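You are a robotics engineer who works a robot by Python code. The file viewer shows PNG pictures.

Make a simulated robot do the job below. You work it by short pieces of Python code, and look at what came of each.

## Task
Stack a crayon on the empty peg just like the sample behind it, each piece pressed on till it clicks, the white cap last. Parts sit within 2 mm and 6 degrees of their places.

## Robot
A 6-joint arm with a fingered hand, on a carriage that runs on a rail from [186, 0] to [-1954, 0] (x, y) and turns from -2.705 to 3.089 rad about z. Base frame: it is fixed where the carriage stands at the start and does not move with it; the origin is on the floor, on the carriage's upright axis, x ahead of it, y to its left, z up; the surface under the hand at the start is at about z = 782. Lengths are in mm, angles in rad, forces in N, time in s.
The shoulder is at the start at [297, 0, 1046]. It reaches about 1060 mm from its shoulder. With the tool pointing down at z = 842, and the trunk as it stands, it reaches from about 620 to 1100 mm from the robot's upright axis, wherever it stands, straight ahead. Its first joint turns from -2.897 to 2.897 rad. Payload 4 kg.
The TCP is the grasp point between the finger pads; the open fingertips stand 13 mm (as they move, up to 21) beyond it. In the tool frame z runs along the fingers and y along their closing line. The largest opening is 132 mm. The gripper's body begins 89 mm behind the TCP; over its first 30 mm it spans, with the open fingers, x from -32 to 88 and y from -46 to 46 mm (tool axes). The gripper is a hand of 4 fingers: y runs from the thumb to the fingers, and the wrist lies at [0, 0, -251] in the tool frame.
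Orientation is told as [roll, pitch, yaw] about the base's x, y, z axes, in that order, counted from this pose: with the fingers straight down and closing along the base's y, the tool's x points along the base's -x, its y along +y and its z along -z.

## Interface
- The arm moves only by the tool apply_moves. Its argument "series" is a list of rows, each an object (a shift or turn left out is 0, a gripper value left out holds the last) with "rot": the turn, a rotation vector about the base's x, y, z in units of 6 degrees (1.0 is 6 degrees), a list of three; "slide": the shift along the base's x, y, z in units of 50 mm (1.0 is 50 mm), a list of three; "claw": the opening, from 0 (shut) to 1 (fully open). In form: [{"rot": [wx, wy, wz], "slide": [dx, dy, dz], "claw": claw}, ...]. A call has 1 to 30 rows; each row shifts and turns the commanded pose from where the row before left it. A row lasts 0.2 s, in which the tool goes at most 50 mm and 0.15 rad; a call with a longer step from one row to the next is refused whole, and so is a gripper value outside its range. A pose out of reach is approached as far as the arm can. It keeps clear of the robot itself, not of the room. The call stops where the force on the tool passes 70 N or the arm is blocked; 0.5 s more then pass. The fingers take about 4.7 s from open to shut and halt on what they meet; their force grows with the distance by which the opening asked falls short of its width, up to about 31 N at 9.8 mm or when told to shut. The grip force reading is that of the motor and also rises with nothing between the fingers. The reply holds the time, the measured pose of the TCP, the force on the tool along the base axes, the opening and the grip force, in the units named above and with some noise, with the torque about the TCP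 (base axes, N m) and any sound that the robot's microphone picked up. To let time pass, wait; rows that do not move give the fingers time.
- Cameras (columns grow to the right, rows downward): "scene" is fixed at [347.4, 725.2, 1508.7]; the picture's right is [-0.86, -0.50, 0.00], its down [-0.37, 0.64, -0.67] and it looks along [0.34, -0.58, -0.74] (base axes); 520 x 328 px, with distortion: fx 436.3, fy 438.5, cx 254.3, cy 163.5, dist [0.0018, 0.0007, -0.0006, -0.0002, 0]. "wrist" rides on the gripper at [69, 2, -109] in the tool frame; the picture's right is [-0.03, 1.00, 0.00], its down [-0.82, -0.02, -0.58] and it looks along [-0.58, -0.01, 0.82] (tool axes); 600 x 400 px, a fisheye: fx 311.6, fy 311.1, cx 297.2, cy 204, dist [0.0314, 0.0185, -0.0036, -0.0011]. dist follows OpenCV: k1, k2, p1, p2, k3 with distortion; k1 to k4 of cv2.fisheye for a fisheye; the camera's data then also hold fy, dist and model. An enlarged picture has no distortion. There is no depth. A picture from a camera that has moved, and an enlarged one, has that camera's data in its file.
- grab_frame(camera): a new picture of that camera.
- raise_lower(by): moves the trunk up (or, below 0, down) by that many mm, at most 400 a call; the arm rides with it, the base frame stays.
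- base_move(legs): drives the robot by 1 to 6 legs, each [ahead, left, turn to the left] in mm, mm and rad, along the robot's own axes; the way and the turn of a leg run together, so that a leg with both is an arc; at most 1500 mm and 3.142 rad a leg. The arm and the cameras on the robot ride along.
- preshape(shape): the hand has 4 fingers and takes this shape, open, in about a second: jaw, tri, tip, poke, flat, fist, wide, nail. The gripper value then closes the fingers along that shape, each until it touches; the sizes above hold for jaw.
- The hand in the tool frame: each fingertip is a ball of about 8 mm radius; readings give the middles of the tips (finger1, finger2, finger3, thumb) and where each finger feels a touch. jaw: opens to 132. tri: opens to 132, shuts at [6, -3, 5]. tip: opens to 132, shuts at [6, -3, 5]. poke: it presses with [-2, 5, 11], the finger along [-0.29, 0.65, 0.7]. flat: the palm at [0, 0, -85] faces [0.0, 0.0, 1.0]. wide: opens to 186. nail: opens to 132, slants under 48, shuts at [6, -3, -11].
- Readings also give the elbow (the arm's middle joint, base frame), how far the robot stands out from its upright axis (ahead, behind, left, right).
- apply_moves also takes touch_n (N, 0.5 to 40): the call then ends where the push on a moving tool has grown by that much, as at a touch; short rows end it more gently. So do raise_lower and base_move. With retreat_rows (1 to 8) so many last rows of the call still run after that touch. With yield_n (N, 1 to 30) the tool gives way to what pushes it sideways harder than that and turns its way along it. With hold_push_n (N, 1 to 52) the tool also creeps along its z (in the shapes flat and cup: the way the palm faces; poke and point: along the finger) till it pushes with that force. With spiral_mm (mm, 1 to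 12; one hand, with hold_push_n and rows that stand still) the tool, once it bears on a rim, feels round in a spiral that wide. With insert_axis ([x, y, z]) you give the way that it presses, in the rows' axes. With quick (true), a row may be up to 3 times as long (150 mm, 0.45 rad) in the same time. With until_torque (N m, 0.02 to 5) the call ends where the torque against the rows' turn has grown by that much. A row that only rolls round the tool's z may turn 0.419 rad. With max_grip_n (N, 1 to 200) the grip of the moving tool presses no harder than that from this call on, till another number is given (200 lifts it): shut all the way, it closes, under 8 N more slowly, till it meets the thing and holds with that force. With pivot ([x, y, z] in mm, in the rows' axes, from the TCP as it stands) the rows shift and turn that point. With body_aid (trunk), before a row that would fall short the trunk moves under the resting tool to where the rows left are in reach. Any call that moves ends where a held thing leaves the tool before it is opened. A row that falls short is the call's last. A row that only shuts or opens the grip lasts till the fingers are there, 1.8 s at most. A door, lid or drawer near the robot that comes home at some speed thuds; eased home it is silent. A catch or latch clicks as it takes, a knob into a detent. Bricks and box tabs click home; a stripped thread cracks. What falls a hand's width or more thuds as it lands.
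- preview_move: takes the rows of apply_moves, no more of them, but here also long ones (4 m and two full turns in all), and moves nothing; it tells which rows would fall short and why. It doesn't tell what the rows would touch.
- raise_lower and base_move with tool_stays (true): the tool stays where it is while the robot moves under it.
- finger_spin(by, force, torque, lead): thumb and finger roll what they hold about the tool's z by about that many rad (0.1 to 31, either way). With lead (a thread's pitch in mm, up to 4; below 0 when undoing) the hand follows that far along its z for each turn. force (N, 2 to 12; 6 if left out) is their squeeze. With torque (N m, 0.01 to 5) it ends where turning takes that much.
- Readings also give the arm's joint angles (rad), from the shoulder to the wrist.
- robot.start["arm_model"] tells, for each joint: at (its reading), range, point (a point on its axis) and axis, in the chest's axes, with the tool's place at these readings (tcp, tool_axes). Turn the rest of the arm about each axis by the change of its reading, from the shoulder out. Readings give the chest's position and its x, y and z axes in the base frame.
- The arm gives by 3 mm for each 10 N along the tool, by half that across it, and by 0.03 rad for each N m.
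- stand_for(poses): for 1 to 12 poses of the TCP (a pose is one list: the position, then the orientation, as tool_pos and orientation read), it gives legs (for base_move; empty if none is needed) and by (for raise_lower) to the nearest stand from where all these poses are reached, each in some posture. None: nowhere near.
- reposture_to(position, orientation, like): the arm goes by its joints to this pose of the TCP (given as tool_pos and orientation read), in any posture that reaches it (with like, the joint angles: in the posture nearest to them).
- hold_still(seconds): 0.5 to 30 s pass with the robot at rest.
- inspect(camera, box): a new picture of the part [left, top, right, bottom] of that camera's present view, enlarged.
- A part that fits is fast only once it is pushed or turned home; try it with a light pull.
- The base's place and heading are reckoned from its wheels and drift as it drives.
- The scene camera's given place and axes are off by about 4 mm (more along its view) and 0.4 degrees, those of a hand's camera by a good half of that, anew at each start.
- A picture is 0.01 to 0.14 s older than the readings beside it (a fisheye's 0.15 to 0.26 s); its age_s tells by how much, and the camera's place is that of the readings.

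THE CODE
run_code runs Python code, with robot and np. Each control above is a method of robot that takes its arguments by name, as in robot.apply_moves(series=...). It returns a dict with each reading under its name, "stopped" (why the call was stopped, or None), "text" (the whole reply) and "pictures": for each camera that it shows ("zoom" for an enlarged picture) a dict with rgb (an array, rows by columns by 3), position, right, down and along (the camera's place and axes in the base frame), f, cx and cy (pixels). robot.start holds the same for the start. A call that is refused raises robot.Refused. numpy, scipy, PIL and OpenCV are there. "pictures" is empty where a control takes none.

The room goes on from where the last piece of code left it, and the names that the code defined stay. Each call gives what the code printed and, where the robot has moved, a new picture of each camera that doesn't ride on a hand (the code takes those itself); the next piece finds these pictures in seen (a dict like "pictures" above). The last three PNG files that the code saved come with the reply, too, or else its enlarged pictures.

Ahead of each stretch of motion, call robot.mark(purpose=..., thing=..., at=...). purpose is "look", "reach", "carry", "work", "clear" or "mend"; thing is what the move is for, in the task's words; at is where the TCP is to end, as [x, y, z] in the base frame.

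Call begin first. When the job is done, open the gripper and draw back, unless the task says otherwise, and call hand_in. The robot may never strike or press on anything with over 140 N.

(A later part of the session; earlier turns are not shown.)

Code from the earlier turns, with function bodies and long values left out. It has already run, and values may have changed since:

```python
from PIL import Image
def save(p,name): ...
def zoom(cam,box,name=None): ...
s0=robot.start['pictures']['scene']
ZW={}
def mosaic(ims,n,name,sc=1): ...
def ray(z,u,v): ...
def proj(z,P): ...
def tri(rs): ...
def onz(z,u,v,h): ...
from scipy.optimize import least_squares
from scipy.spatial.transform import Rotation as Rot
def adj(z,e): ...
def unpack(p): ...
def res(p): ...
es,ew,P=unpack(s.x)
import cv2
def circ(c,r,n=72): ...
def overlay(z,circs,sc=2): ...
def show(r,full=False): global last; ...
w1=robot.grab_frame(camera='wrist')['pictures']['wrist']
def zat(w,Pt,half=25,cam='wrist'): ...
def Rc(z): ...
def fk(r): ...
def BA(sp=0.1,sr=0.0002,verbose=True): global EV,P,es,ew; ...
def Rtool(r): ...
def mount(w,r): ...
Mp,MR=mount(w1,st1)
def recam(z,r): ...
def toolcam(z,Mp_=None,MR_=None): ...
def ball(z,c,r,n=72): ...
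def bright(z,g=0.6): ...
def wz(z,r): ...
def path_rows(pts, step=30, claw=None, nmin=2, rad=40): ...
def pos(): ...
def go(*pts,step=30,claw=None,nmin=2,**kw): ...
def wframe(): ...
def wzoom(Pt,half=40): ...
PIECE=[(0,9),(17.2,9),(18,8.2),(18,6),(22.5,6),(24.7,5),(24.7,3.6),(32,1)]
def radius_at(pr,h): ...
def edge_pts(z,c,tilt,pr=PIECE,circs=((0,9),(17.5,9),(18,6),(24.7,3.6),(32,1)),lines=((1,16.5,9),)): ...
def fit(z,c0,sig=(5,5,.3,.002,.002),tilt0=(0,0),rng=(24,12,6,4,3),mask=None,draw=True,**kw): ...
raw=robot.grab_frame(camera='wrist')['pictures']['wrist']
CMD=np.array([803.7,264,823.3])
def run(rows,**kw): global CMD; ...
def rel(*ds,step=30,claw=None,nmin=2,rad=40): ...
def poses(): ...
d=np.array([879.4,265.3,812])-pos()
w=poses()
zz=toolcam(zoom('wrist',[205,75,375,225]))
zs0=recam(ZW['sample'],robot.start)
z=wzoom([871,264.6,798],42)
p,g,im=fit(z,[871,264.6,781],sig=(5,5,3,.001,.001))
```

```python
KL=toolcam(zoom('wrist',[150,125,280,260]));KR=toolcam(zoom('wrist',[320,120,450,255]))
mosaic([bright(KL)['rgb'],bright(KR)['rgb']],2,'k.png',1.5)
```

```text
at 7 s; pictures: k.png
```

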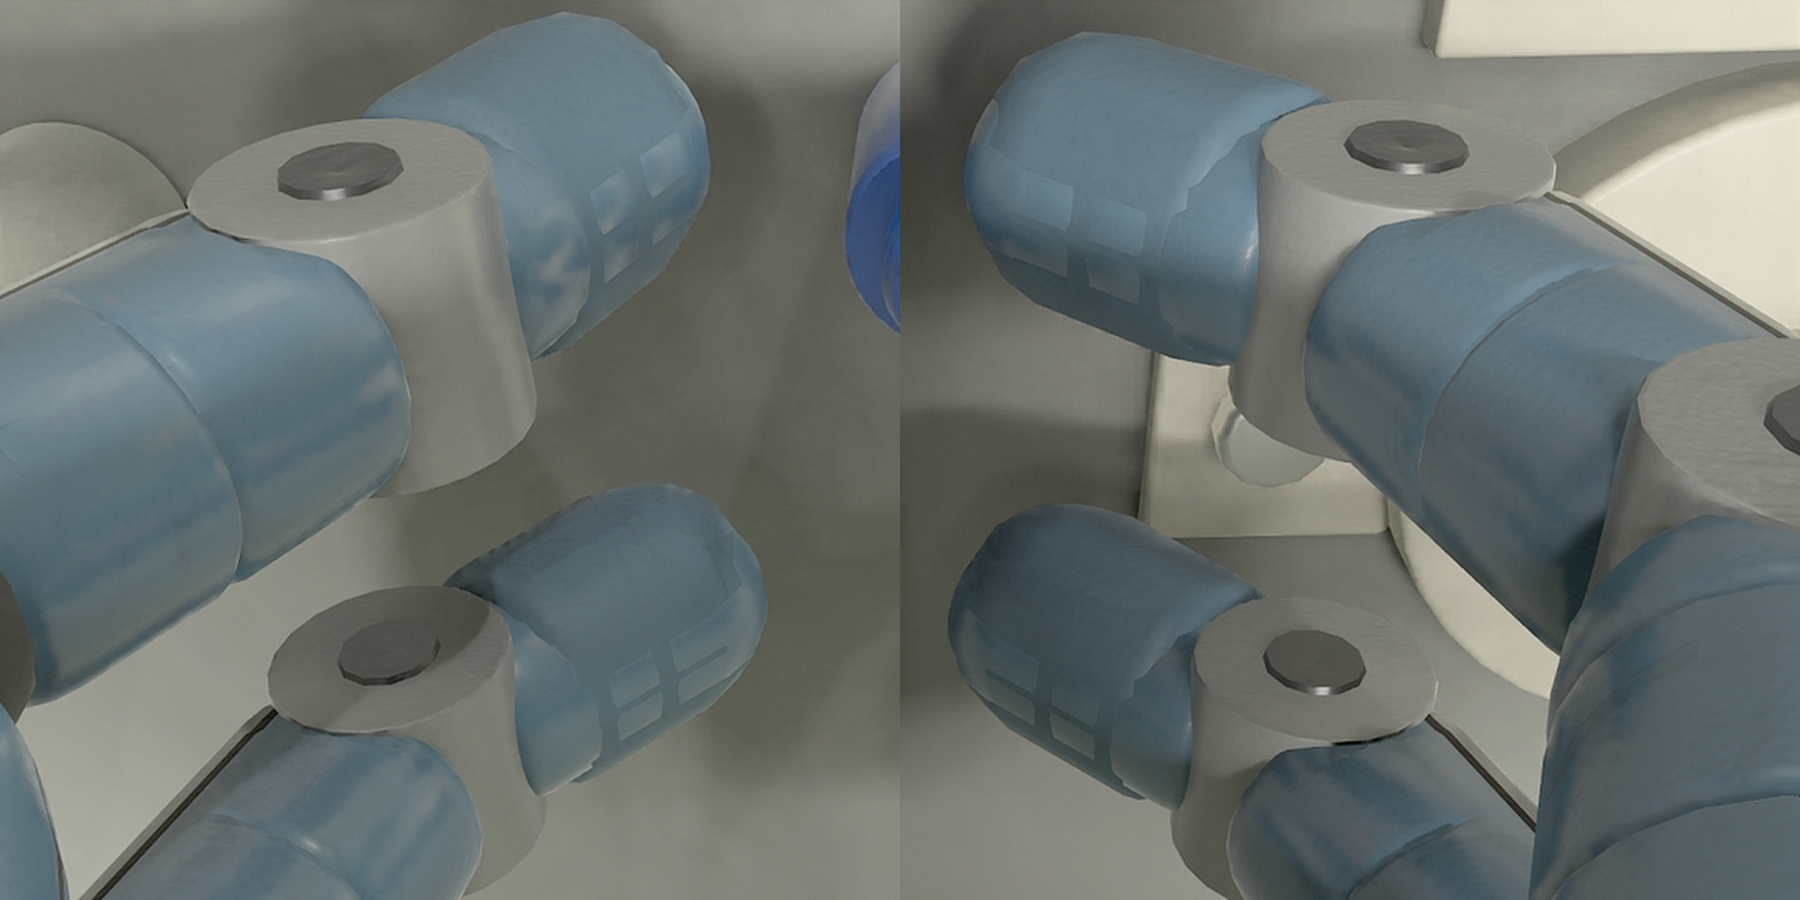

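```python
def px(l,off=0): return (np.array(l,float)-[off,0]+.5)/1.5-.5
D=[(KL,-1,18,1,px([(188,203),(250,151),(340,122),(420,119),(480,143),(492,172),(430,216),(330,240),(240,238)])),
(KL,-1,18,-1,px([(536,405),(520,441),(470,477),(400,496)])),
(KL,-1,-18,1,px([(268,680),(310,619),(400,587),(480,595),(511,640),(470,699),(380,731),(300,725)])),
(KL,-1,-18,-1,px([(545,815),(525,862),(470,893)])),
(KR,1,18,1,px([(1261,145),(1300,110),(1390,100),(1480,115),(1545,150),(1555,180),(1500,205),(1420,209),(1320,190)],900)),
(KR,1,18,-1,px([(1229,385),(1245,420),(1290,448),(1345,462)],900)),
(KR,1,-18,1,px([(1196,660),(1225,614),(1300,597),(1380,617),(1430,665),(1436,695),(1400,735),(1320,741),(1240,716)],900)),
(KR,1,-18,-1,px([(1171,825),(1190,870),(1220,893)],900))]
def f(p):
    cx,cy,yk,zk,r,hl=p[:6];M=Rot.from_rotvec(p[6:9]).as_matrix()@MR;out=[];a=np.linspace(0,2*np.pi,721)
    for z,s,x0,e,pts in D:
        q=proj(toolcam(z,[cx,cy,-109.6],M),np.c_[x0+e*hl+0*a,s*yk+r*np.cos(a),zk+r*np.sin(a)])
        for t in pts:
            j=np.argmin(np.linalg.norm(q[:-1]-t,axis=1));tt=q[j+1]-q[j];tt/=np.linalg.norm(tt);dd=t-q[j];out.append(tt[0]*dd[1]-tt[1]*dd[0])
    return np.r_[out,p[6:9]/.004]
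s=least_squares(f,[69,4,36,-13,7.5,10,0,0,0],x_scale=[1]*6+[.01]*3);print(s.x[:6],s.x[6:]*1000,s.cost);print(s.fun)
print(np.sqrt(np.diag(np.linalg.inv(s.jac.T@s.jac))))
KS=s.x
for z,a,b,off in((KL,(650,222),(670,687),0),(KR,(1078,238),(1043,703),900)):
    zc=toolcam(z,[KS[0],KS[1],-109.6],Rot.from_rotvec(KS[6:9]).as_matrix()@MR)
    r1=ray(zc,*px(a,off));r2=ray(zc,*px(b,off));print(tri([r1,(r2[0]+[36,0,0],r2[1])]))
```

```text
[67.63 -5.18 39.34 -1.43  8.83  8.32] [-57.33  51.93 -16.96] 3186.203878301141
[ -8.48 -13.18  -3.79   0.86   6.57  15.48  12.44  11.12   7.52  15.74  15.13  14.11  10.79  13.39  12.07   6.99  -1.3  -23.48 -17.97  -8.32   4.22
 -19.27 -24.45 -22.13   0.63  10.97  13.44  12.14   6.82  -1.7   -9.    -8.75  -9.16  -0.4   -6.66  -6.18  -6.9    0.54  -9.56  -7.77  -8.75 -11.14
  -2.35   9.24  10.14   9.19  -1.96   1.73   2.48 -14.33  12.98  -4.24]
[0.18 0.26 0.07 0.29 0.03 0.03 0.   0.   0.  ]
(array([ 20.85, -22.04,   2.09]), [1.1429630119407364, 1.142963011940737])
(array([21.77, 20.02,  0.  ]), [0.1457877675152155, 0.14578776751521774])
at 7 s; pictures: none, as the robot has not moved
```

```python
def f2(p):
    cx,cy,yk,zk,r,hl=p[:6];M=Rot.from_rotvec(p[6:9]).as_matrix()@MR;out=[]
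    for z,s,x0,e,pts in D:
        zc=toolcam(z,[cx,cy,-109.6],M)
        for t in pts:
            o,d=ray(zc,*t);X=o+d*(x0+e*hl-o[0])/d[0];out.append((np.hypot(X[1]-s*yk,X[2]-zk)-r)/.1)
    return np.r_[out,p[6:9]/.004,(cx-69)/2,(cy-4)/2]
for z,a,b,off in((KL,(340,168),(388,650),0),(KR,(1406,145),(1315,659),900)):
    zc=toolcam(z,[69,4.2,-109.6]);r1=ray(zc,*px(a,off));r2=ray(zc,*px(b,off));t_=tri([r1,(r2[0]+[36,0,0],r2[1])]);print(t_)
s=least_squares(f2,[69,4.2,abs(t_[0][1]),t_[0][2],7.5,9,0,0,0],x_scale=[1]*6+[.01]*3);print(s.x[:6],s.x[6:]*1000,s.cost);print(s.fun)
print(np.sqrt(np.diag(np.linalg.inv(s.jac.T@s.jac))))
KS=s.x
for z,a,b,off in((KL,(650,222),(670,687),0),(KR,(1078,238),(1043,703),900)):
    zc=toolcam(z,[KS[0],KS[1],-109.6],Rot.from_rotvec(KS[6:9]).as_matrix()@MR)
    r1=ray(zc,*px(a,off));r2=ray(zc,*px(b,off));print(tri([r1,(r2[0]+[36,0,0],r2[1])]))
```

```text
(array([ 22.64, -37.97,  -5.58]), [2.2068789031830334, 2.2068789031830396])
(array([ 26.94,  38.34, -10.97]), [0.05243862440018476, 0.05243862440017882])
[ 72.85  -4.99  37.44 -11.67   7.9    8.18] [-59.19 -28.52 -16.51] 6385.550747668898
[-13.15 -33.05 -17.8    0.43  14.66  23.57  19.13  10.1    1.1   20.45  21.04  18.8   11.05  24.36  25.93  13.6   -2.62 -23.17 -30.23 -13.18  10.7
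 -24.94 -29.76 -25.86   7.4   11.68  12.58  10.26   3.49  -2.73 -16.96 -20.54  -9.2    3.56  -1.65  -7.28 -12.54   1.74 -13.77 -18.57 -11.03   0.08
   7.61  15.51  14.02  12.15  -2.63   6.29   9.36 -14.8   -7.13  -4.13   1.92  -4.49]
[0.12 0.19 0.05 0.24 0.03 0.02 0.   0.   0.  ]
(array([ 20.79, -20.94,  -8.73]), [1.3505596007691798, 1.3505596007691811])
(array([ 21.59,  19.08, -10.58]), [0.4152414809199872, 0.41524148091999497])
at 7 s; pictures: none, as the robot has not moved
```

```python
def f2(p):
    cx,cy=p[:2];M=Rot.from_rotvec(p[6:9]).as_matrix()@MR;out=[]
    for z,s,x0,e,pts in D:
        yk,zk,r,hl=p[9:13] if (s<0 and x0>0) else p[2:6]
        zc=toolcam(z,[cx,cy,-109.6],M)
        for t in pts:
            o,d=ray(zc,*t);X=o+d*(x0+e*hl-o[0])/d[0];out.append((np.hypot(X[1]-s*yk,X[2]-zk)-r)/.1)
    return np.r_[out,p[6:9]/.004,(cx-69)/2,(cy-4)/2]
s=least_squares(f2,[69,4.2,38,-11,7.5,9,0,0,0,38,-11,7.5,9],x_scale=[1]*6+[.01]*3+[1]*4);print(s.x[:6],s.x[6:9]*1000,s.x[9:],s.cost);print(s.fun)
print(np.sqrt(np.diag(np.linalg.inv(s.jac.T@s.jac))))
KS=s.x
for z,a,b,off in((KR,(1078,238),(1043,703),900),):
    zc=toolcam(z,[KS[0],KS[1],-109.6],Rot.from_rotvec(KS[6:9]).as_matrix()@MR)
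    r1=ray(zc,*px(a,off));r2=ray(zc,*px(b,off));print(tri([r1,(r2[0]+[36,0,0],r2[1])]))
```

```text
[ 67.81   3.9   38.01 -11.17   7.74   7.78] [-1.03  3.43  0.96] [ 31.96 -15.38   7.75   7.75] 51.42590959306021
[ 1.78 -4.37  1.63  2.68 -1.43  1.55 -0.26 -0.56  0.7  -1.14 -1.57  0.72  0.27  0.45  0.55 -0.08  1.55  0.77  0.97 -0.24  1.99 -1.31  1.92 -1.79
  0.63  0.32 -0.08 -1.95 -1.73  1.93 -0.35 -2.19 -1.95  0.7   1.01  1.37 -0.06 -0.59 -1.48  0.56  0.22 -1.66  0.31  2.81 -0.54 -0.25  0.87 -0.58
 -2.12 -0.26  0.86  0.24 -0.59 -0.05]
[0.15 0.25 0.06 0.24 0.03 0.02 0.   0.   0.   0.08 0.25 0.05 0.03]
(array([18.25, 21.25, -5.27]), [0.001967025779667608, 0.0019670257796645277])
at 7 s; pictures: none, as the robot has not moved
```

```python
Mp=np.array([68.2,4.05,-109.6])
zs=adj(zoom('scene',[60,40,260,200]),es)
J=pos()+[-2,0,251];ang=np.arctan2(J[1]-1.5,J[0]-296.5);ax=np.array([-np.sin(ang),np.cos(ang),0])
X,e=tri([ray(zs,167,61),(J,ax)]);hl=(X-J)@ax;print(X,e,'half length',hl)
for uv in[(127,45),(180,93),(210,62)]:
    o,d=ray(zs,*uv);Y=o+d*((X-o)@ax)/(d@ax);print(np.linalg.norm(Y-X))
S=np.array([891,347,992])-np.array([890.4,265.1,797+251]);print('sample top: along axis',S@ax,'radial',np.linalg.norm(S-ax*(S@ax)))
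```

```text
[ 861.09  296.92 1062.32] [0.1392318145794359, 0.13923181457951206] half length 35.55429480469709
33.0008142479548
32.78666163572899
36.6660359770369
sample top: along axis 74.32371583374612 radial 65.72636658651193
at 7 s; pictures: 075_zoom.png
```

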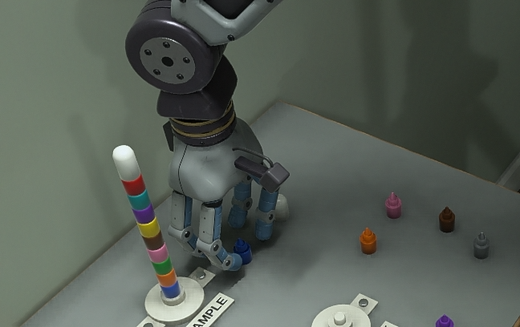

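```python
def meas(c,half=42,sig=(5,5,3,.001,.001),rng=(24,12,6,4,3),tilt0=(0,0),**kw):
    c=np.array(c,float);z=wzoom(c+[0,0,17],half);best=None
    for dx,dy in [(0,0),(1.5,0),(-1.5,0),(0,1.5),(0,-1.5)]:
        r=fit(z,c+[dx,dy,0],sig=sig,rng=rng,tilt0=tilt0,**kw)
        if best is None or r[1]>best[1]:best=r
    p,g,im=best
    print('  piece',p[:3],'rel',p[:3]-pos(),'tilt deg',np.degrees(p[3:]),'good %.2f'%g)
    return p,g,im
p,g,im=meas([872.3,265,779.5])
d=p[:3]-pos()+[18,0,0];d[2]=-14.5
robot.mark(purpose='reach',thing='blue piece',at=list(pos()+d))
run(rel(d,step=8,claw=0.22),touch_n=4)
poses()
p,g,im=meas(pos()+[-18,0,-17.5])
Image.fromarray(im).save('f.png')
e=p[:3]-pos()+[18,0,0]
if g>.6 and abs(e[0])<1.0 and abs(e[1])<1.5:
    run([dict(claw=0),dict(claw=0)],max_grip_n=20)
    p,g,im2=meas(pos()+[-18,0,-17.5],sig=(5,5,3,.05,.05))
    mosaic([im,im2],2,'f.png')
save(wframe(),'w.png')
```

```text
piece [872.37 265.13 779.  ] rel [ -5.53   0.53 -32.4 ] tilt deg [-0.01  0.  ] good 0.81
t: 8.4 | tool_pos: [890.0, 264.7, 797.8] | orientation: [0.0, -0.001, 0.0] | contact_force: [-0.4, 0.8, 0.6] | ft_torque: [-0.01, -0.02, 0.05] | opening: 28.5 | grip_force: 0.1 | shape: tri | fingertips: [[17.7, 22.1, 5.2], [-17.8, 22.8, 5.4], [-17.6, -21.7, 5.1], [17.9, -23.6, 5.4]] | joints allow a turn about the tool's z of: [4.014, -1.745]
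CMD [891.07 265.63 796.1 ] meas-CMD [-1.07 -0.93  1.7 ] cam-CMD [-0.47 -1.43  1.3 ] fk-CMD [-1.76  1.29  0.97] camrot [-0.56 -0.42 -1.07]
  piece [872.39 265.11 780.16] rel [-17.61   0.41 -17.64] tilt deg [-0.03 -0.03] good 0.88
t: 10.5 | tool_pos: [889.9, 264.7, 797.8] | orientation: [0.0, -0.001, 0.0] | contact_force: [0.2, -0.4, -0.1] | mean force: [0.14, -0.2, 0.1] | ft_torque: [0.03, 0.0, -0.02] | opening: 8.7 | grip_force: 10.5 | shape: tri | fingertips: [[18.1, 13.4, 3.9], [-18.3, 6.1, 4.2], [-18.6, -5.8, 3.9], [18.3, -13.3, 5.2]] | touch: [[20.5, 7.9, 5.4], -, -, [20.1, -7.8, 5.1]] | joints allow a turn about the tool's z of: [4.014, -1.745]
  piece [868.85 264.69 780.35] rel [-21.05  -0.01 -17.45] tilt deg [ 1.33 -0.53] good 0.72
at 11 s; pictures: scene, f.png, w.png
```

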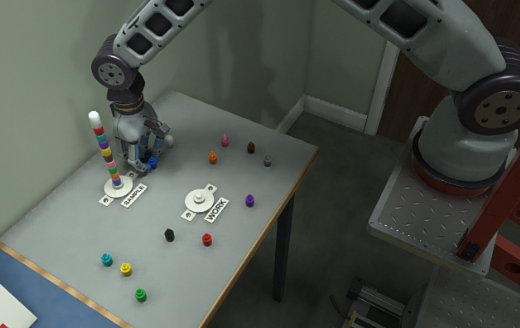

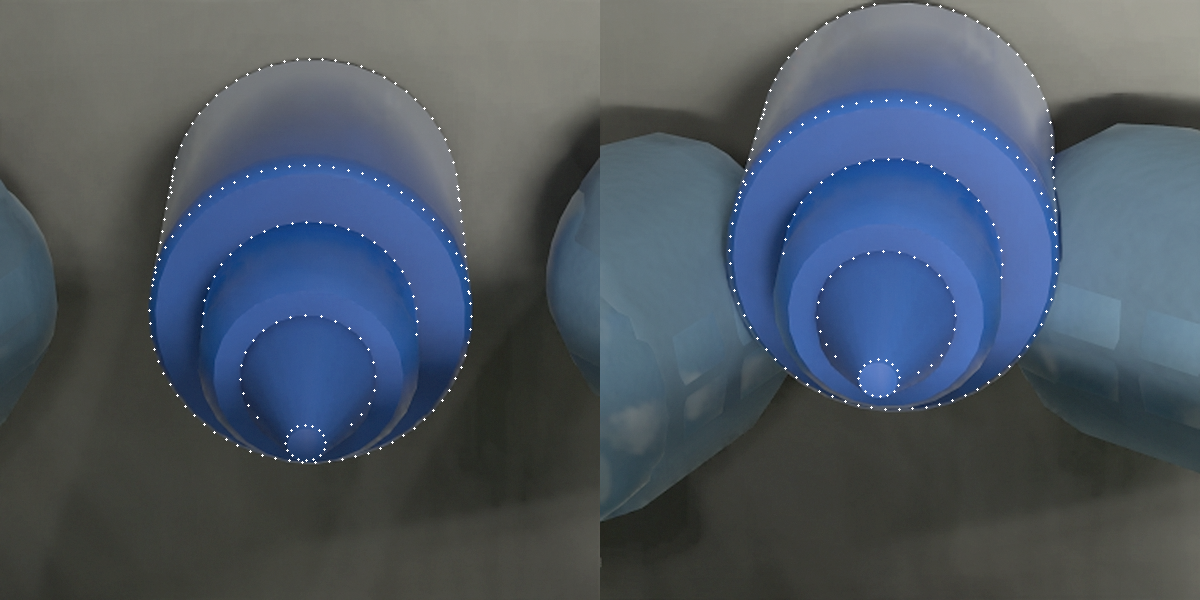

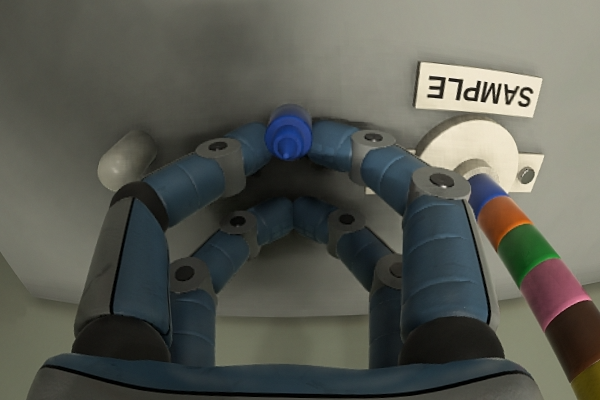

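```python
HS=(5,5,3,.05,.05)
p,g,im=meas(pos()+[-21,0,-17.5],sig=HS)
show(robot.hold_still(seconds=0.5))
p,g,im2=meas(pos()+[-21,0,-17.5],sig=HS)
mosaic([im,im2],2,'f.png')
zoom('scene',[128,150,178,181],'z.png');
```

```text
piece [868.57 264.72 781.43] rel [-21.33   0.02 -16.37] tilt deg [ 1.3  -0.96] good 0.86
t: 11.0 | tool_pos: [889.9, 264.7, 797.8] | orientation: [0.0, -0.001, 0.0] | contact_force: [1.0, -0.6, 0.5] | mean force: [0.09, -0.21, -0.08] | ft_torque: [-0.01, -0.02, -0.02] | opening: 8.1 | grip_force: 13.1 | shape: tri | fingertips: [[18.1, 13.4, 3.9], [-17.6, 4.7, 4.3], [-18.4, -5.2, 3.7], [18.3, -13.3, 5.2]] | touch: [[19.4, 8.5, 5.3], -, -, [19.8, -7.0, 4.8]]
  piece [868.68 265.23 780.17] rel [-21.22   0.53 -17.63] tilt deg [2.11 0.01] good 0.68
at 11 s; pictures: scene, f.png, z.png
```

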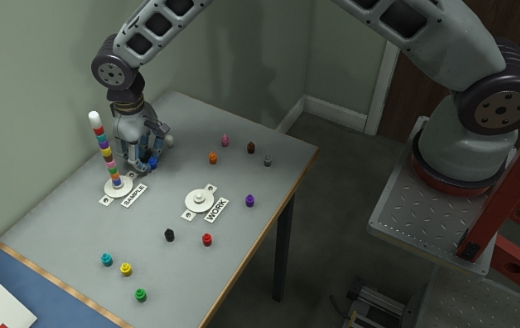

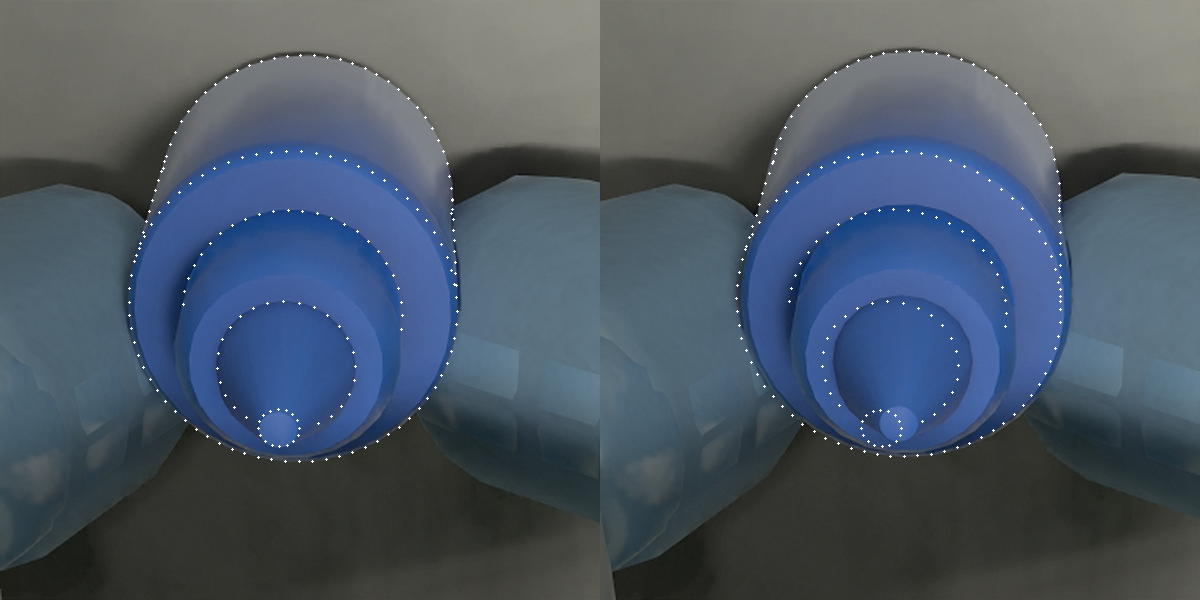

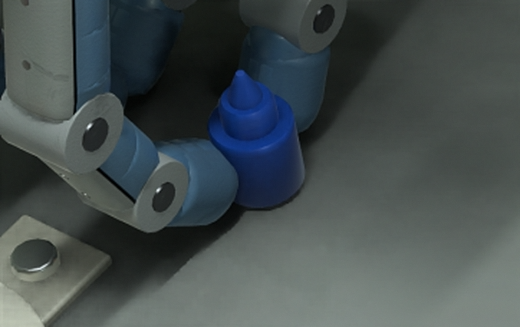

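```python
def meas(c,half=42,sig=(5,5,3,.001,.001),rng=(24,12,6,4,3),tilt0=(0,0),dz=17,name='piece',z=None,**kw):
    c=np.array(c,float);z=wzoom(c+[0,0,dz],half) if z is None else z;best=None
    starts=[(0,0,0,0),(1.5,0,0,0),(-1.5,0,0,0),(0,1.5,0,0),(0,-1.5,0,0)]
    if sig[3]>.01: starts+=[(0,.6,.04,0),(0,-.6,-.04,0),(-.8,0,0,.06),(.8,0,0,-.06)]
    for dx,dy,a,b in starts:
        r=fit(z,c+[dx,dy,0],sig=sig,rng=rng,tilt0=np.array(tilt0)+[a,b],**kw)
        if best is None or r[1]>best[1]:best=r
    p,g,im=best
    print('  ',name,p[:3],'rel',p[:3]-pos(),'tilt deg',np.degrees(p[3:]),'good %.2f'%g)
    return p,g,im
# peg, origin at its seat
PEG=dict(pr=[(-18,30),(-8,30),(-8,12),(0,12),(0,6),(4.5,6),(7,5)],circs=((0,12),(-8,12),(0,6),(7,5)),lines=())
def notheld(hc,fing=True):
    o=pos()+Rtool(last)@Mp
    def m(X):
        d=o-X;d/=np.linalg.norm(d,axis=1)[:,None];S=X[:,None]+d[:,None]*np.arange(0,90,.5)[None,:,None]
        Q=S-hc;hit=((np.hypot(Q[...,0],Q[...,1])<9.7)&(Q[...,2]>-.5)&(Q[...,2]<20)).any(1)
        Q=S-(pos()+[-18,0,-5])
        if fing: hit|=(np.hypot(Q[...,0],Q[...,2]-np.clip(abs(Q[...,1])-13,0,99))<9.5).any(1)
        return ~hit
    return m
tgt=np.array([722.8+21.3,293.5-.3,834])
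robot.mark(purpose='carry',thing='blue piece',at=[tgt[0],tgt[1],816])
d=tgt-pos()
run(rel([0,0,35],[-50,1,55],[d[0],d[1],58],d,step=26,rad=30))
w=poses();save(w,'w.png')
ph,g,im=meas(pos()+[-21.3,.3,-17],sig=HS)
pp,g,im2=meas([722.8,293.5,798.5],dz=0,name='peg',mask=notheld(ph[:3]),**PEG)
mosaic([im,im2],2,'f.png')
zoom('scene',[165,160,235,204],'z.png');
```

```text
t: 13.8 | tool_pos: [745.0, 293.6, 833.5] | orientation: [0.0, -0.001, 0.0] | contact_force: [-0.1, 0.5, 0.3] | ft_torque: [0.01, 0.02, -0.01] | opening: 8.2 | grip_force: 20.7 | shape: tri | fingertips: [[18.1, 13.4, 3.9], [-17.6, 4.7, 4.3], [-18.4, -5.2, 3.7], [17.8, -11.6, 3.9]] | touch: [[20.2, 7.8, 4.1], -, -, [20.3, -6.6, 4.6]] | joints allow a turn about the tool's z of: [4.014, -1.92]
CMD [745.27 294.13 832.3 ] meas-CMD [-0.27 -0.53  1.2 ] cam-CMD [-0.27  0.27  2.3 ] fk-CMD [-1.03  1.33 -0.25] camrot [-0.65 -1.13 -1.56]
   piece [722.31 294.17 817.69] rel [-22.69   0.57 -15.81] tilt deg [-0.79 -0.98] good 0.79
   peg [723.35 294.45 797.  ] rel [-21.65   0.85 -36.5 ] tilt deg [-0.01 -0.01] good 0.92
at 14 s; pictures: scene, w.png, f.png, z.png
```

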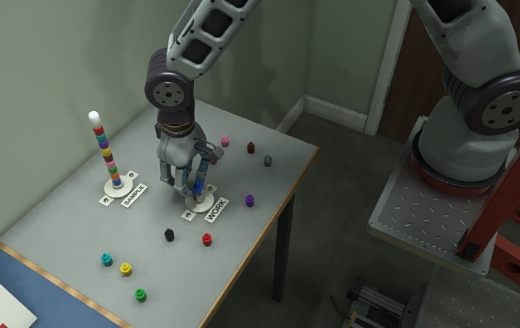

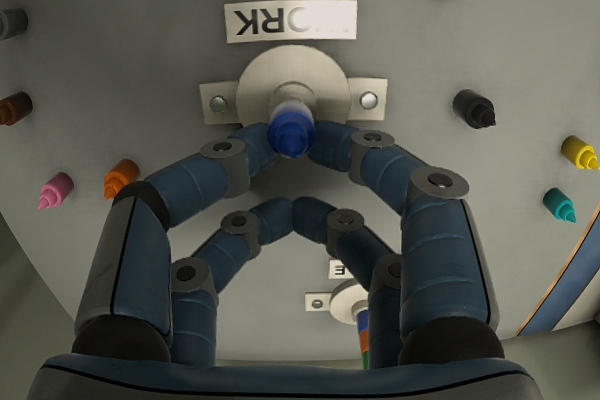

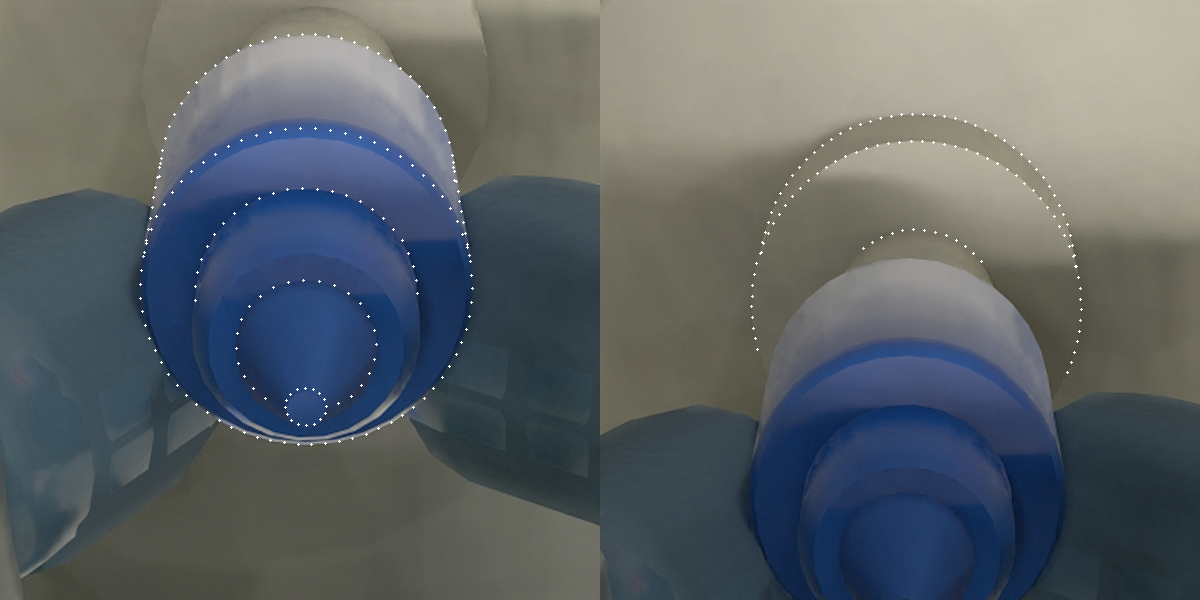

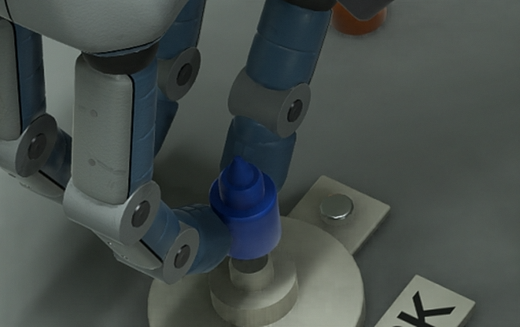

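```python
d=pp[:3]-ph[:3];print(d)
seatz=pos()[2]+d[2];print('seat TCP z',seatz)
rows=rel([d[0]+.2,d[1],-10],step=6)[:-1]
done=50*np.sum([r_['slide'] for r_ in rows],axis=0)
rows.append(dict(slide=[(d[0]+.2-done[0])/50,(d[1]-done[1])/50,(-11-done[2])/50]))
rows+=[dict(slide=[0,0,-2/50])]*6
run(rows,touch_n=4)
w=poses()
ph,g,im=meas(pos()+[-22.7,.5,-16],sig=HS)
pp2,g,im2=meas(pp[:3],dz=0,name='peg',mask=notheld(ph[:3]),**PEG)
mosaic([im,im2],2,'f.png')
zoom('scene',[178,180,222,208],'z.png');
```

```text
[  1.04   0.28 -20.69]
seat TCP z 812.8073381842579
t: 16.4 | tool_pos: [745.3, 294.0, 814.4] | orientation: [0.0, -0.001, 0.0] | contact_force: [0.1, 0.1, 1.3] | ft_torque: [0.0, 0.01, -0.02] | opening: 8.5 | grip_force: 20.2 | shape: tri | fingertips: [[18.1, 13.4, 3.9], [-17.6, 4.7, 4.3], [-18.4, -5.2, 3.7], [17.8, -11.6, 3.9]] | touch: [[19.9, 8.2, 3.1], -, -, [20.4, -7.1, 4.8]] | joints allow a turn about the tool's z of: [4.014, -1.92] | heard: snap | stopped in row 9: the force on the tool changed by as much as was asked; the commanded pose now lies on the row's line, as far along as the tool got
CMD [746.51 294.41 809.3 ] meas-CMD [-1.21 -0.41  5.1 ] cam-CMD [-0.61 -0.01  5.2 ] fk-CMD [-1.02  0.93  3.98] camrot [ 0.64 -1.65  0.06]
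   piece [722.27 294.59 799.06] rel [-23.03   0.59 -15.34] tilt deg [-0.15 -0.15] good 0.76
   peg [722.08 294.59 799.3 ] rel [-23.22   0.59 -15.1 ] tilt deg [-0.01 -0.02] good 0.88
at 16 s; pictures: scene, f.png, z.png
```

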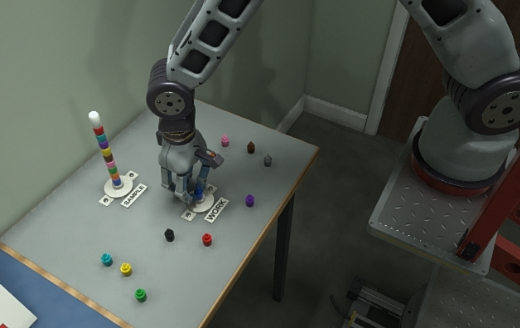

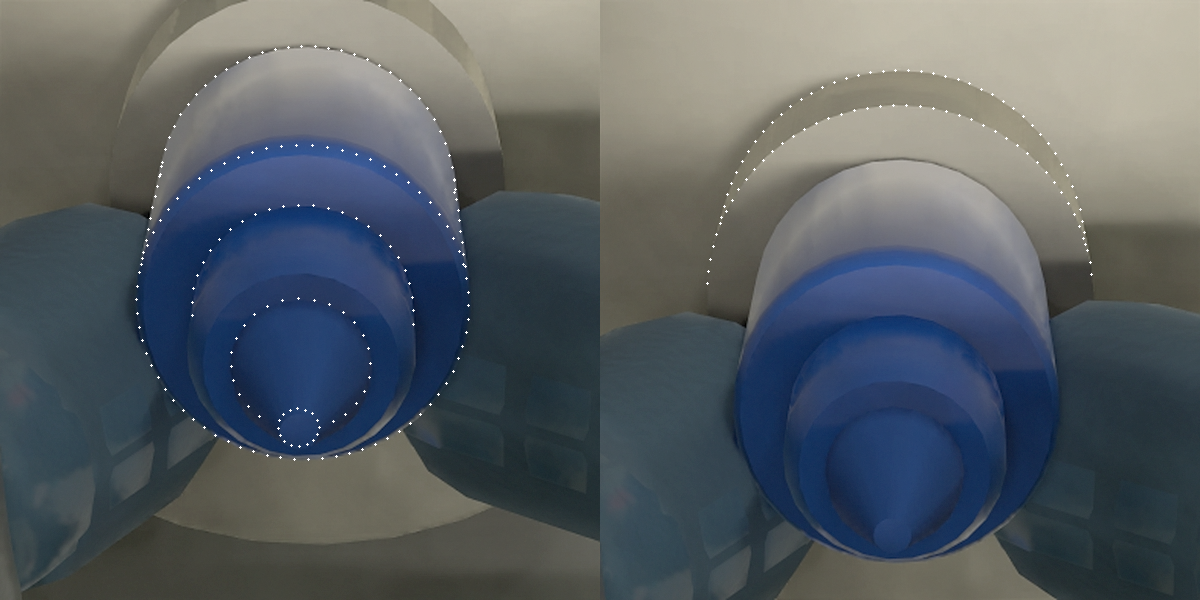

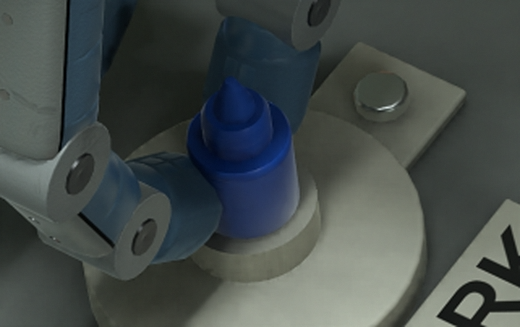

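```python
CMD=pos()+[.6,.4,-1.2]
robot.mark(purpose='work',thing='blue piece',at=list(pos()+[0,0,1.2]))
run([dict(slide=[0,0,1.2/50]),{},{},{}])
ph,g,im=meas(pos()+[-23,.5,-16],sig=HS)
pp2,g,im2=meas(pp2[:3],dz=0,name='peg',mask=notheld(ph[:3]),**PEG)
zoom('scene',[178,180,222,208],'z.png');
print(last.keys())
```

```text
t: 17.2 | tool_pos: [745.3, 294.0, 814.9] | orientation: [0.0, -0.001, 0.0] | contact_force: [-0.1, -0.3, -1.5] | mean force: [0.08, -0.11, -1.61] | ft_torque: [0.0, -0.03, 0.05] | opening: 8.5 | grip_force: 19.8 | shape: tri | fingertips: [[18.1, 13.4, 3.9], [-17.6, 4.7, 4.3], [-18.4, -5.2, 3.7], [17.8, -11.6, 3.9]] | touch: [[20.3, 8.1, 3.5], -, -, [19.3, -7.1, 3.2]] | joints allow a turn about the tool's z of: [4.014, -1.92]
   piece [722.36 294.57 798.95] rel [-22.94   0.57 -15.95] tilt deg [-0.15 -0.26] good 0.76
   peg [722.09 294.63 799.54] rel [-23.21   0.63 -15.36] tilt deg [-0.01 -0.01] good 0.90
dict_keys(['stopped', 'text', 't', 'tool_pos', 'orientation', 'contact_force', 'mean force', 'ft_torque', 'opening', 'grip_force', 'shape', 'fingertips', 'touch', 'joint angles', 'elbow', "joints allow a turn about the tool's z of", 'trunk travel left (down, up)', 'robot x, y, heading', 'stands out', 'chest position', 'chest axes', 'pictures'])
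at 17 s; pictures: scene, z.png
```

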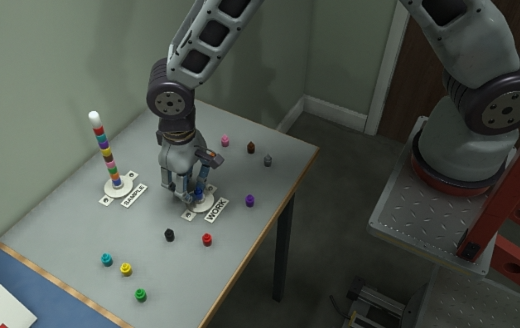

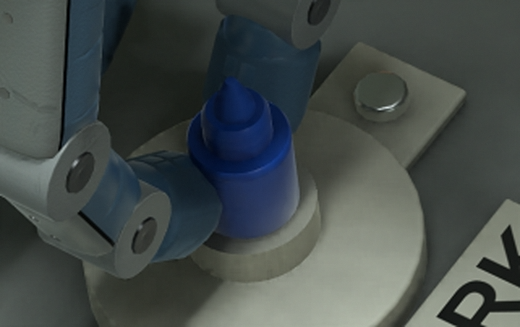

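```python
TB=780.5
XY=dict(orange=[763.3,184.7],green=[692,516],pink=[768.8,125.3],brown=[705.3,113.3],yellow=[745.3,490.7],purple=[631,245.3],teal=[789.5,493.3],red=[655.3,366],white=[875,191],grey=[652.3,129],black=[723.3,393.6])
AX=np.array([722.4,294.5]);SEAT=799.0;N=1
left=set(XY)
def clearance(rows,skip=0,ignore=()):
    # hand as spheres (base-frame offsets from the TCP) against upright things
    S=[]
    for x in(-18,18):
        for s in(-1,1):
            K=np.array([[x,s*24,-5],[x,s*38,11],[x,s*48,45],[x,s*36,90]])
            for i in range(3):
                for t in np.linspace(0,1,5):S.append(np.r_[K[i]+(K[i+1]-K[i])*t,8.5 if i==0 else 11])
    for z_ in range(110,260,20):S.append([0,0,z_,48])
    for x in(-40,-55,-70):S.append([x,0,112,22])
    S=np.array(S);Q=pos()+50*np.cumsum([[0,0,0]]+[r_.get('slide',[0,0,0]) for r_ in rows],axis=0)
    Q=np.vstack([Q[i]+(Q[i+1]-Q[i])*t for i in range(len(Q)-1) for t in(.25,.5,.75,1)])
    T={'stack':[(AX,9,SEAT+18*N),(AX,6,SEAT+18*N+7),(AX,2,SEAT+18*N+14)],'sample':[([891,347],9,992)]}
    for k in left:
        if k not in ignore:T[k]=[(XY[k],9,TB+(30 if k=='white' else 18)),(XY[k],6,TB+25),(XY[k],2,TB+32)]
    C=Q[:,None]+S[None,:,:3];out={}
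    for k,cs in T.items():
        out[k]=round(float(min((np.hypot(np.clip(np.linalg.norm(C[...,:2]-c,axis=-1)-r,0,None),np.clip(C[...,2]-top,0,None))-S[:,3]).min() for c,r,top in cs)),1)
    return {k:v for k,v in out.items() if v<30}
def leave_to(prev,k,off=18,via=None,zh=828):
    rows0=[dict(claw=0.24)]
    robot.mark(purpose='clear',thing=prev+' piece',at=list(pos()))
    run(rows0)
    if last['opening']<28: run([dict(claw=0.24)])
    t=np.r_[XY[k][0]+off,XY[k][1],zh];d=t-pos()
    pts=[[0,0,48]]+([[d[0],d[1],max(d[2]+40,-20)]] if via is None else [np.array(v)-pos() for v in via])+[d]
    rows=rel(*pts,step=38,rad=35 ,claw=0.24);cl=clearance(rows);print('clearance',cl)
    assert min(cl.values())>3
    robot.mark(purpose='reach',thing=('white cap' if k=='white' else k+' piece'),at=[t[0],t[1],TB+17.5])
    run(rows)
leave_to('blue','orange')
save(wframe(),'w.png')
p,g,im=meas(XY['orange']+[TB]);Image.fromarray(im).save('f.png')
```

```text
t: 18.7 | tool_pos: [745.7, 293.8, 814.7] | orientation: [0.0, -0.001, 0.0] | contact_force: [-0.5, -0.3, 1.0] | mean force: [0.15, 0.08, -0.4] | ft_torque: [0.01, -0.01, 0.0] | opening: 32.1 | grip_force: 0.1 | shape: tri | fingertips: [[18.2, 25.0, 5.1], [-17.8, 23.1, 4.8], [-18.0, -23.2, 4.9], [17.2, -23.7, 5.6]] | joints allow a turn about the tool's z of: [4.014, -1.92]
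clearance {'stack': 6.4, 'pink': 22.3, 'orange': 15.9}
t: 20.7 | tool_pos: [779.3, 184.4, 827.6] | orientation: [0.0, -0.001, 0.0] | contact_force: [0.2, -1.0, 0.1] | ft_torque: [0.01, 0.0, 0.0] | opening: 32.2 | grip_force: 0.1 | shape: tri | fingertips: [[18.0, 22.9, 4.5], [-18.2, 24.0, 4.7], [-18.0, -24.0, 5.5], [17.2, -23.7, 5.6]] | joints allow a turn about the tool's z of: [4.189, -1.745]
   piece [761.44 184.85 777.75] rel [-17.86   0.45 -49.85] tilt deg [-0.04 -0.01] good 0.89
at 21 s; pictures: scene, w.png, f.png
```

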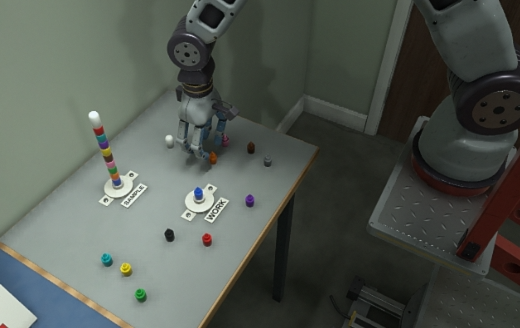

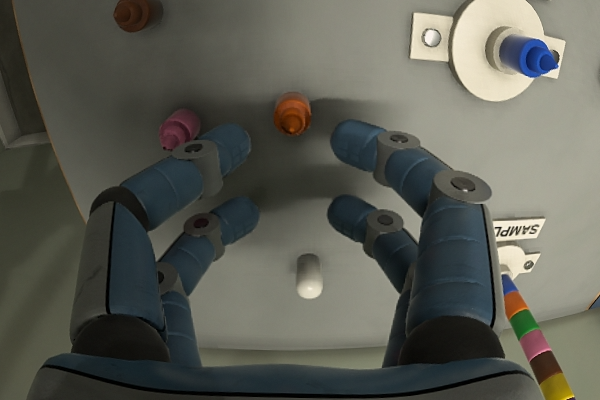

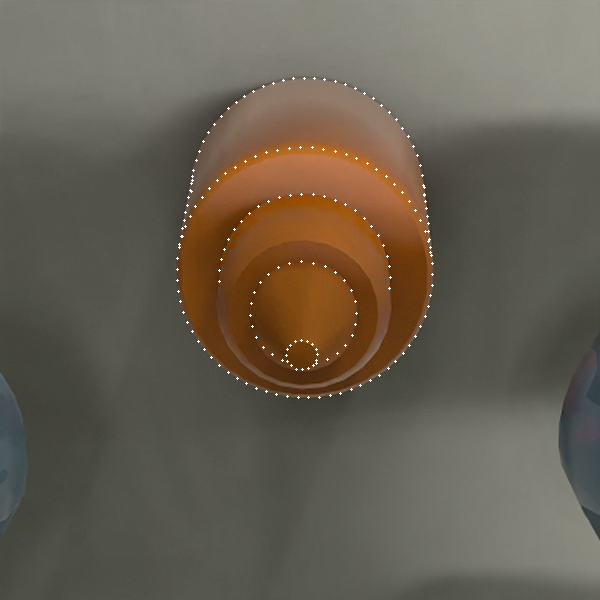

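```python
def nm(k): return 'white cap' if k=='white' else k+' piece'
def pick(k,xo=17.0,zg=797.5,grip=12,model={},tol=1.0):
    global ph
    p,g,im=meas(list(XY[k])+[TB-.7],sig=(5,5,.15,.001,.001),**model);assert g>.55
    XY[k]=list(p[:2])
    d=np.r_[p[0]+xo,p[1],zg]-pos()
    rows=rel(d,step=12,claw=0.21);cl=clearance(rows,ignore=(k,));print('clearance',cl);assert not cl or min(cl.values())>2
    robot.mark(purpose='reach',thing=nm(k),at=list(pos()+d))
    run(rows)
    p,g,im=meas(p[:3],sig=(5,5,.3,.001,.001),**model);Image.fromarray(im).save('f.png')
    e=p[:3]-pos()+[xo,0,0]
    if not(g>.55 and abs(e[0])<tol and abs(e[1])<1.5): print('off',e);return False
    run([dict(claw=0),dict(claw=0)],max_grip_n=grip)
    ph,g,im2=meas(p[:3]+[-1,0,.5],sig=HS,rng=(40,24,12,6,4,3),**model)
    mosaic([im,im2],2,'f.png',.75);return True
ok=pick('orange')
```

```text
piece [760.95 184.87 779.33] rel [-18.35   0.47 -48.27] tilt deg [-0.01 -0.06] good 0.73
clearance {'pink': 6.5}
t: 21.9 | tool_pos: [779.2, 185.4, 797.1] | orientation: [0.0, -0.001, 0.0] | contact_force: [0.6, -0.2, -0.2] | ft_torque: [0.0, 0.01, -0.01] | opening: 26.9 | grip_force: 0.2 | shape: tri | fingertips: [[17.9, 21.7, 5.0], [-17.2, 22.5, 5.2], [-16.9, -21.6, 4.8], [17.8, -22.4, 6.4]] | joints allow a turn about the tool's z of: [4.189, -1.745]
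   piece [762.3  185.26 778.7 ] rel [-16.9   -0.14 -18.4 ] tilt deg [-0.02 -0.02] good 0.87
t: 23.7 | tool_pos: [779.1, 185.6, 797.4] | orientation: [0.0, -0.001, 0.0] | contact_force: [-0.2, 0.7, -0.1] | mean force: [-0.13, -0.07, 0.08] | ft_torque: [-0.01, 0.0, 0.01] | opening: 6.9 | grip_force: 11.9 | shape: tri | fingertips: [[17.5, 14.6, 4.1], [-18.4, 6.1, 4.1], [-18.2, -4.0, 5.2], [18.1, -12.5, 4.8]] | touch: [[17.9, 10.2, 5.2], -, -, [18.6, -7.1, 4.4]] | joints allow a turn about the tool's z of: [4.189, -1.745]
   piece [762.16 186.87 780.72] rel [-16.94   1.27 -16.68] tilt deg [ 0.33 -0.02] good 0.79
at 24 s; pictures: scene, f.png
```

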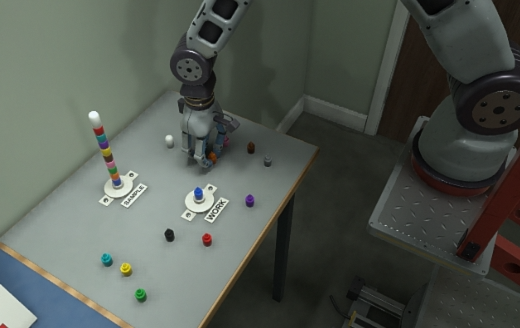

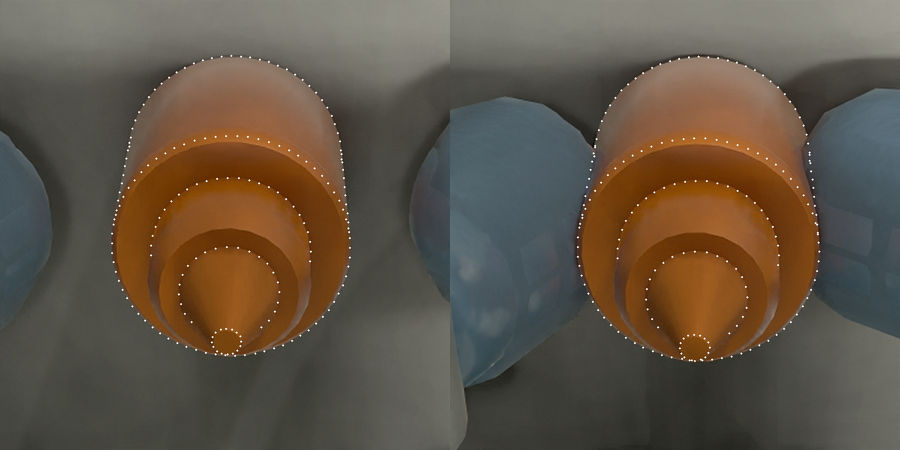

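```python
def szoom(Pt,half=30):
    return adj(zat(adj(s0,es),np.array(Pt,float)-[2.5,1.3,-1],half,'scene'),es)
def stackmodel():
    # origin at the top piece's bottom
    h=-18*(N-1)
    return dict(pr=[(h-8,12),(h,12),(h,9)]+PIECE[1:],circs=tuple([(-18*i,9) for i in range(min(N,4))]+[(17.5,9),(18,6),(24.7,3.6)]+([(h,12)] if N<4 else [])),lines=((1,16.5,9),)+(((max(h,-54)+1,-1,9),) if N>1 else ()))
def look_both(model={},name='f.png'):
    global ph,pp,HR
    ph,g,im=meas(pos()+HR,sig=(5,5,.5,.05,.05),name='held',tilt0=ph[3:],**model);HR=ph[:3]-pos()
    pp,g2,im2=meas(np.r_[AX,SEAT+18*(N-1)],dz=12,sig=(5,5,.5,.001,.001),name='stack',mask=notheld(ph[:3]),**stackmodel())
    zs=szoom(np.r_[AX,SEAT+18*N+10],26)
    mosaic([im,im2,cv2.resize(zs['rgb'][:,96:423],(600,600))],3,name,.75)
    return g,g2
def carry(k,model={},via=None):
    global HR
    HR=ph[:3]-pos()
    t=np.r_[AX,SEAT+18*N+14+6]-HR;d=t-pos()
    robot.mark(purpose='carry',thing=nm(k),at=list(t-[0,0,20]))
    u=d[:2]/np.linalg.norm(d[:2]);L=np.linalg.norm(d[:2])
    pts=[[0,0,50],np.r_[u*max(L-70,0),d[2]+14],d+[0,0,14],d] if via is None else [np.array(v)-pos() for v in via]+[d+[0,0,14],d]
    rows=rel(*pts,step=34,rad=30);cl=clearance(rows[:-3],ignore=(k,));print('clearance',cl);assert not cl or min(cl.values())>2
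    r=run(rows);left.discard(k);assert not r['stopped']
    return look_both(model)
carry('orange')
```

```text
clearance {'pink': 7.2}
t: 25.8 | tool_pos: [739.5, 293.5, 855.7] | orientation: [0.0, -0.001, 0.0] | contact_force: [0.9, -0.2, 0.4] | ft_torque: [0.03, -0.05, -0.01] | opening: 6.9 | grip_force: 11.8 | shape: tri | fingertips: [[17.5, 14.6, 4.1], [-18.4, 6.1, 4.1], [-18.2, -4.0, 5.2], [17.6, -13.1, 5.0]] | touch: [[18.2, 10.1, 4.7], -, -, [18.3, -7.7, 5.7]] | joints allow a turn about the tool's z of: [4.014, -1.92]
   held [723.1  294.66 837.52] rel [-16.4    1.16 -18.18] tilt deg [-0.14  0.9 ] good 0.72
   stack [723.52 294.74 798.61] rel [-15.98   1.24 -57.09] tilt deg [ 0.01 -0.06] good 0.80
at 26 s; pictures: scene, f.png
```

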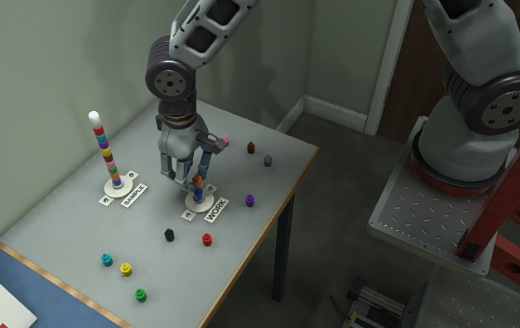

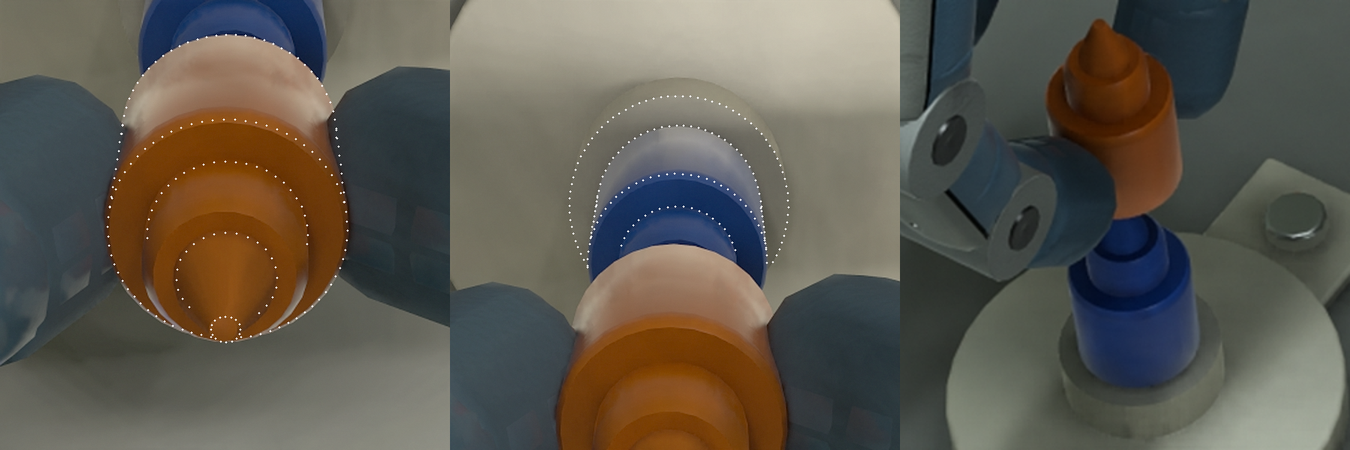

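```python
def press(k,model={},touch=5):
    global CMD
    d=pp[:3]+[0,0,18]-ph[:3];print('to go',d);assert np.linalg.norm(d[:2])<4.5
    robot.mark(purpose='work',thing=nm(k),at=list(pos()+d))
    rows=[dict(slide=[d[0]*.6/50,d[1]*.6/50,-3/50]),dict(slide=[d[0]*.4/50,d[1]*.4/50,-4.5/50]),dict(slide=[0,0,-4/50]),dict(slide=[0,0,-3/50])]
    rows+=[dict(slide=[0,0,-2/50])]*int(np.ceil((-d[2]-14.5+5)/2))
    r=run(rows,touch_n=touch);CMD=pos()
    return 'snap' in r['text'] or 'click' in r['text']
def pull(k):
    dz=np.clip(0.42*(last['contact_force'][2]+2.0),1.0,3.0)
    robot.mark(purpose='work',thing=nm(k),at=list(pos()+[0,0,dz]))
    run([dict(slide=[0,0,dz/50]),{},{},{}])
if press('orange'): pull('orange')
look_both();print('gap',ph[:3]-pp[:3]-[0,0,18])
```

```text
to go [  0.41   0.08 -20.9 ]
t: 28.3 | tool_pos: [740.4, 294.0, 831.4] | orientation: [0.0, 0.0, 0.0] | contact_force: [-0.2, -0.1, 1.6] | ft_torque: [-0.03, 0.07, 0.03] | opening: 6.8 | grip_force: 11.9 | shape: tri | fingertips: [[17.5, 14.6, 4.1], [-18.4, 6.1, 4.1], [-18.2, -4.0, 5.2], [19.1, -12.1, 5.1]] | touch: [[18.2, 10.0, 5.1], -, -, [18.9, -6.7, 5.0]] | joints allow a turn about the tool's z of: [4.014, -1.92] | heard: snap | stopped in row 10: the force on the tool changed by as much as was asked; the commanded pose now lies on the row's line, as far along as the tool got
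t: 29.2 | tool_pos: [740.5, 293.0, 832.9] | orientation: [0.0, -0.001, 0.0] | contact_force: [-1.5, 2.5, -0.7] | mean force: [-1.38, 2.03, -0.59] | ft_torque: [0.02, -0.04, -0.06] | opening: 6.3 | grip_force: 11.7 | shape: tri | fingertips: [[17.5, 14.6, 4.1], [-18.4, 6.1, 4.1], [-18.2, -4.0, 5.2], [19.1, -12.1, 5.1]] | touch: [[17.1, 9.5, 4.7], -, -, [18.9, -7.3, 5.1]] | joints allow a turn about the tool's z of: [4.014, -1.92]
   held [723.93 294.58 814.16] rel [-16.57   1.58 -18.74] tilt deg [0.55 1.71] good 0.73
   stack [722.82 294.65 799.98] rel [-17.68   1.65 -32.92] tilt deg [0.   0.07] good 0.88
gap [ 1.11 -0.08 -3.82]
at 29 s; pictures: scene, f.png
```

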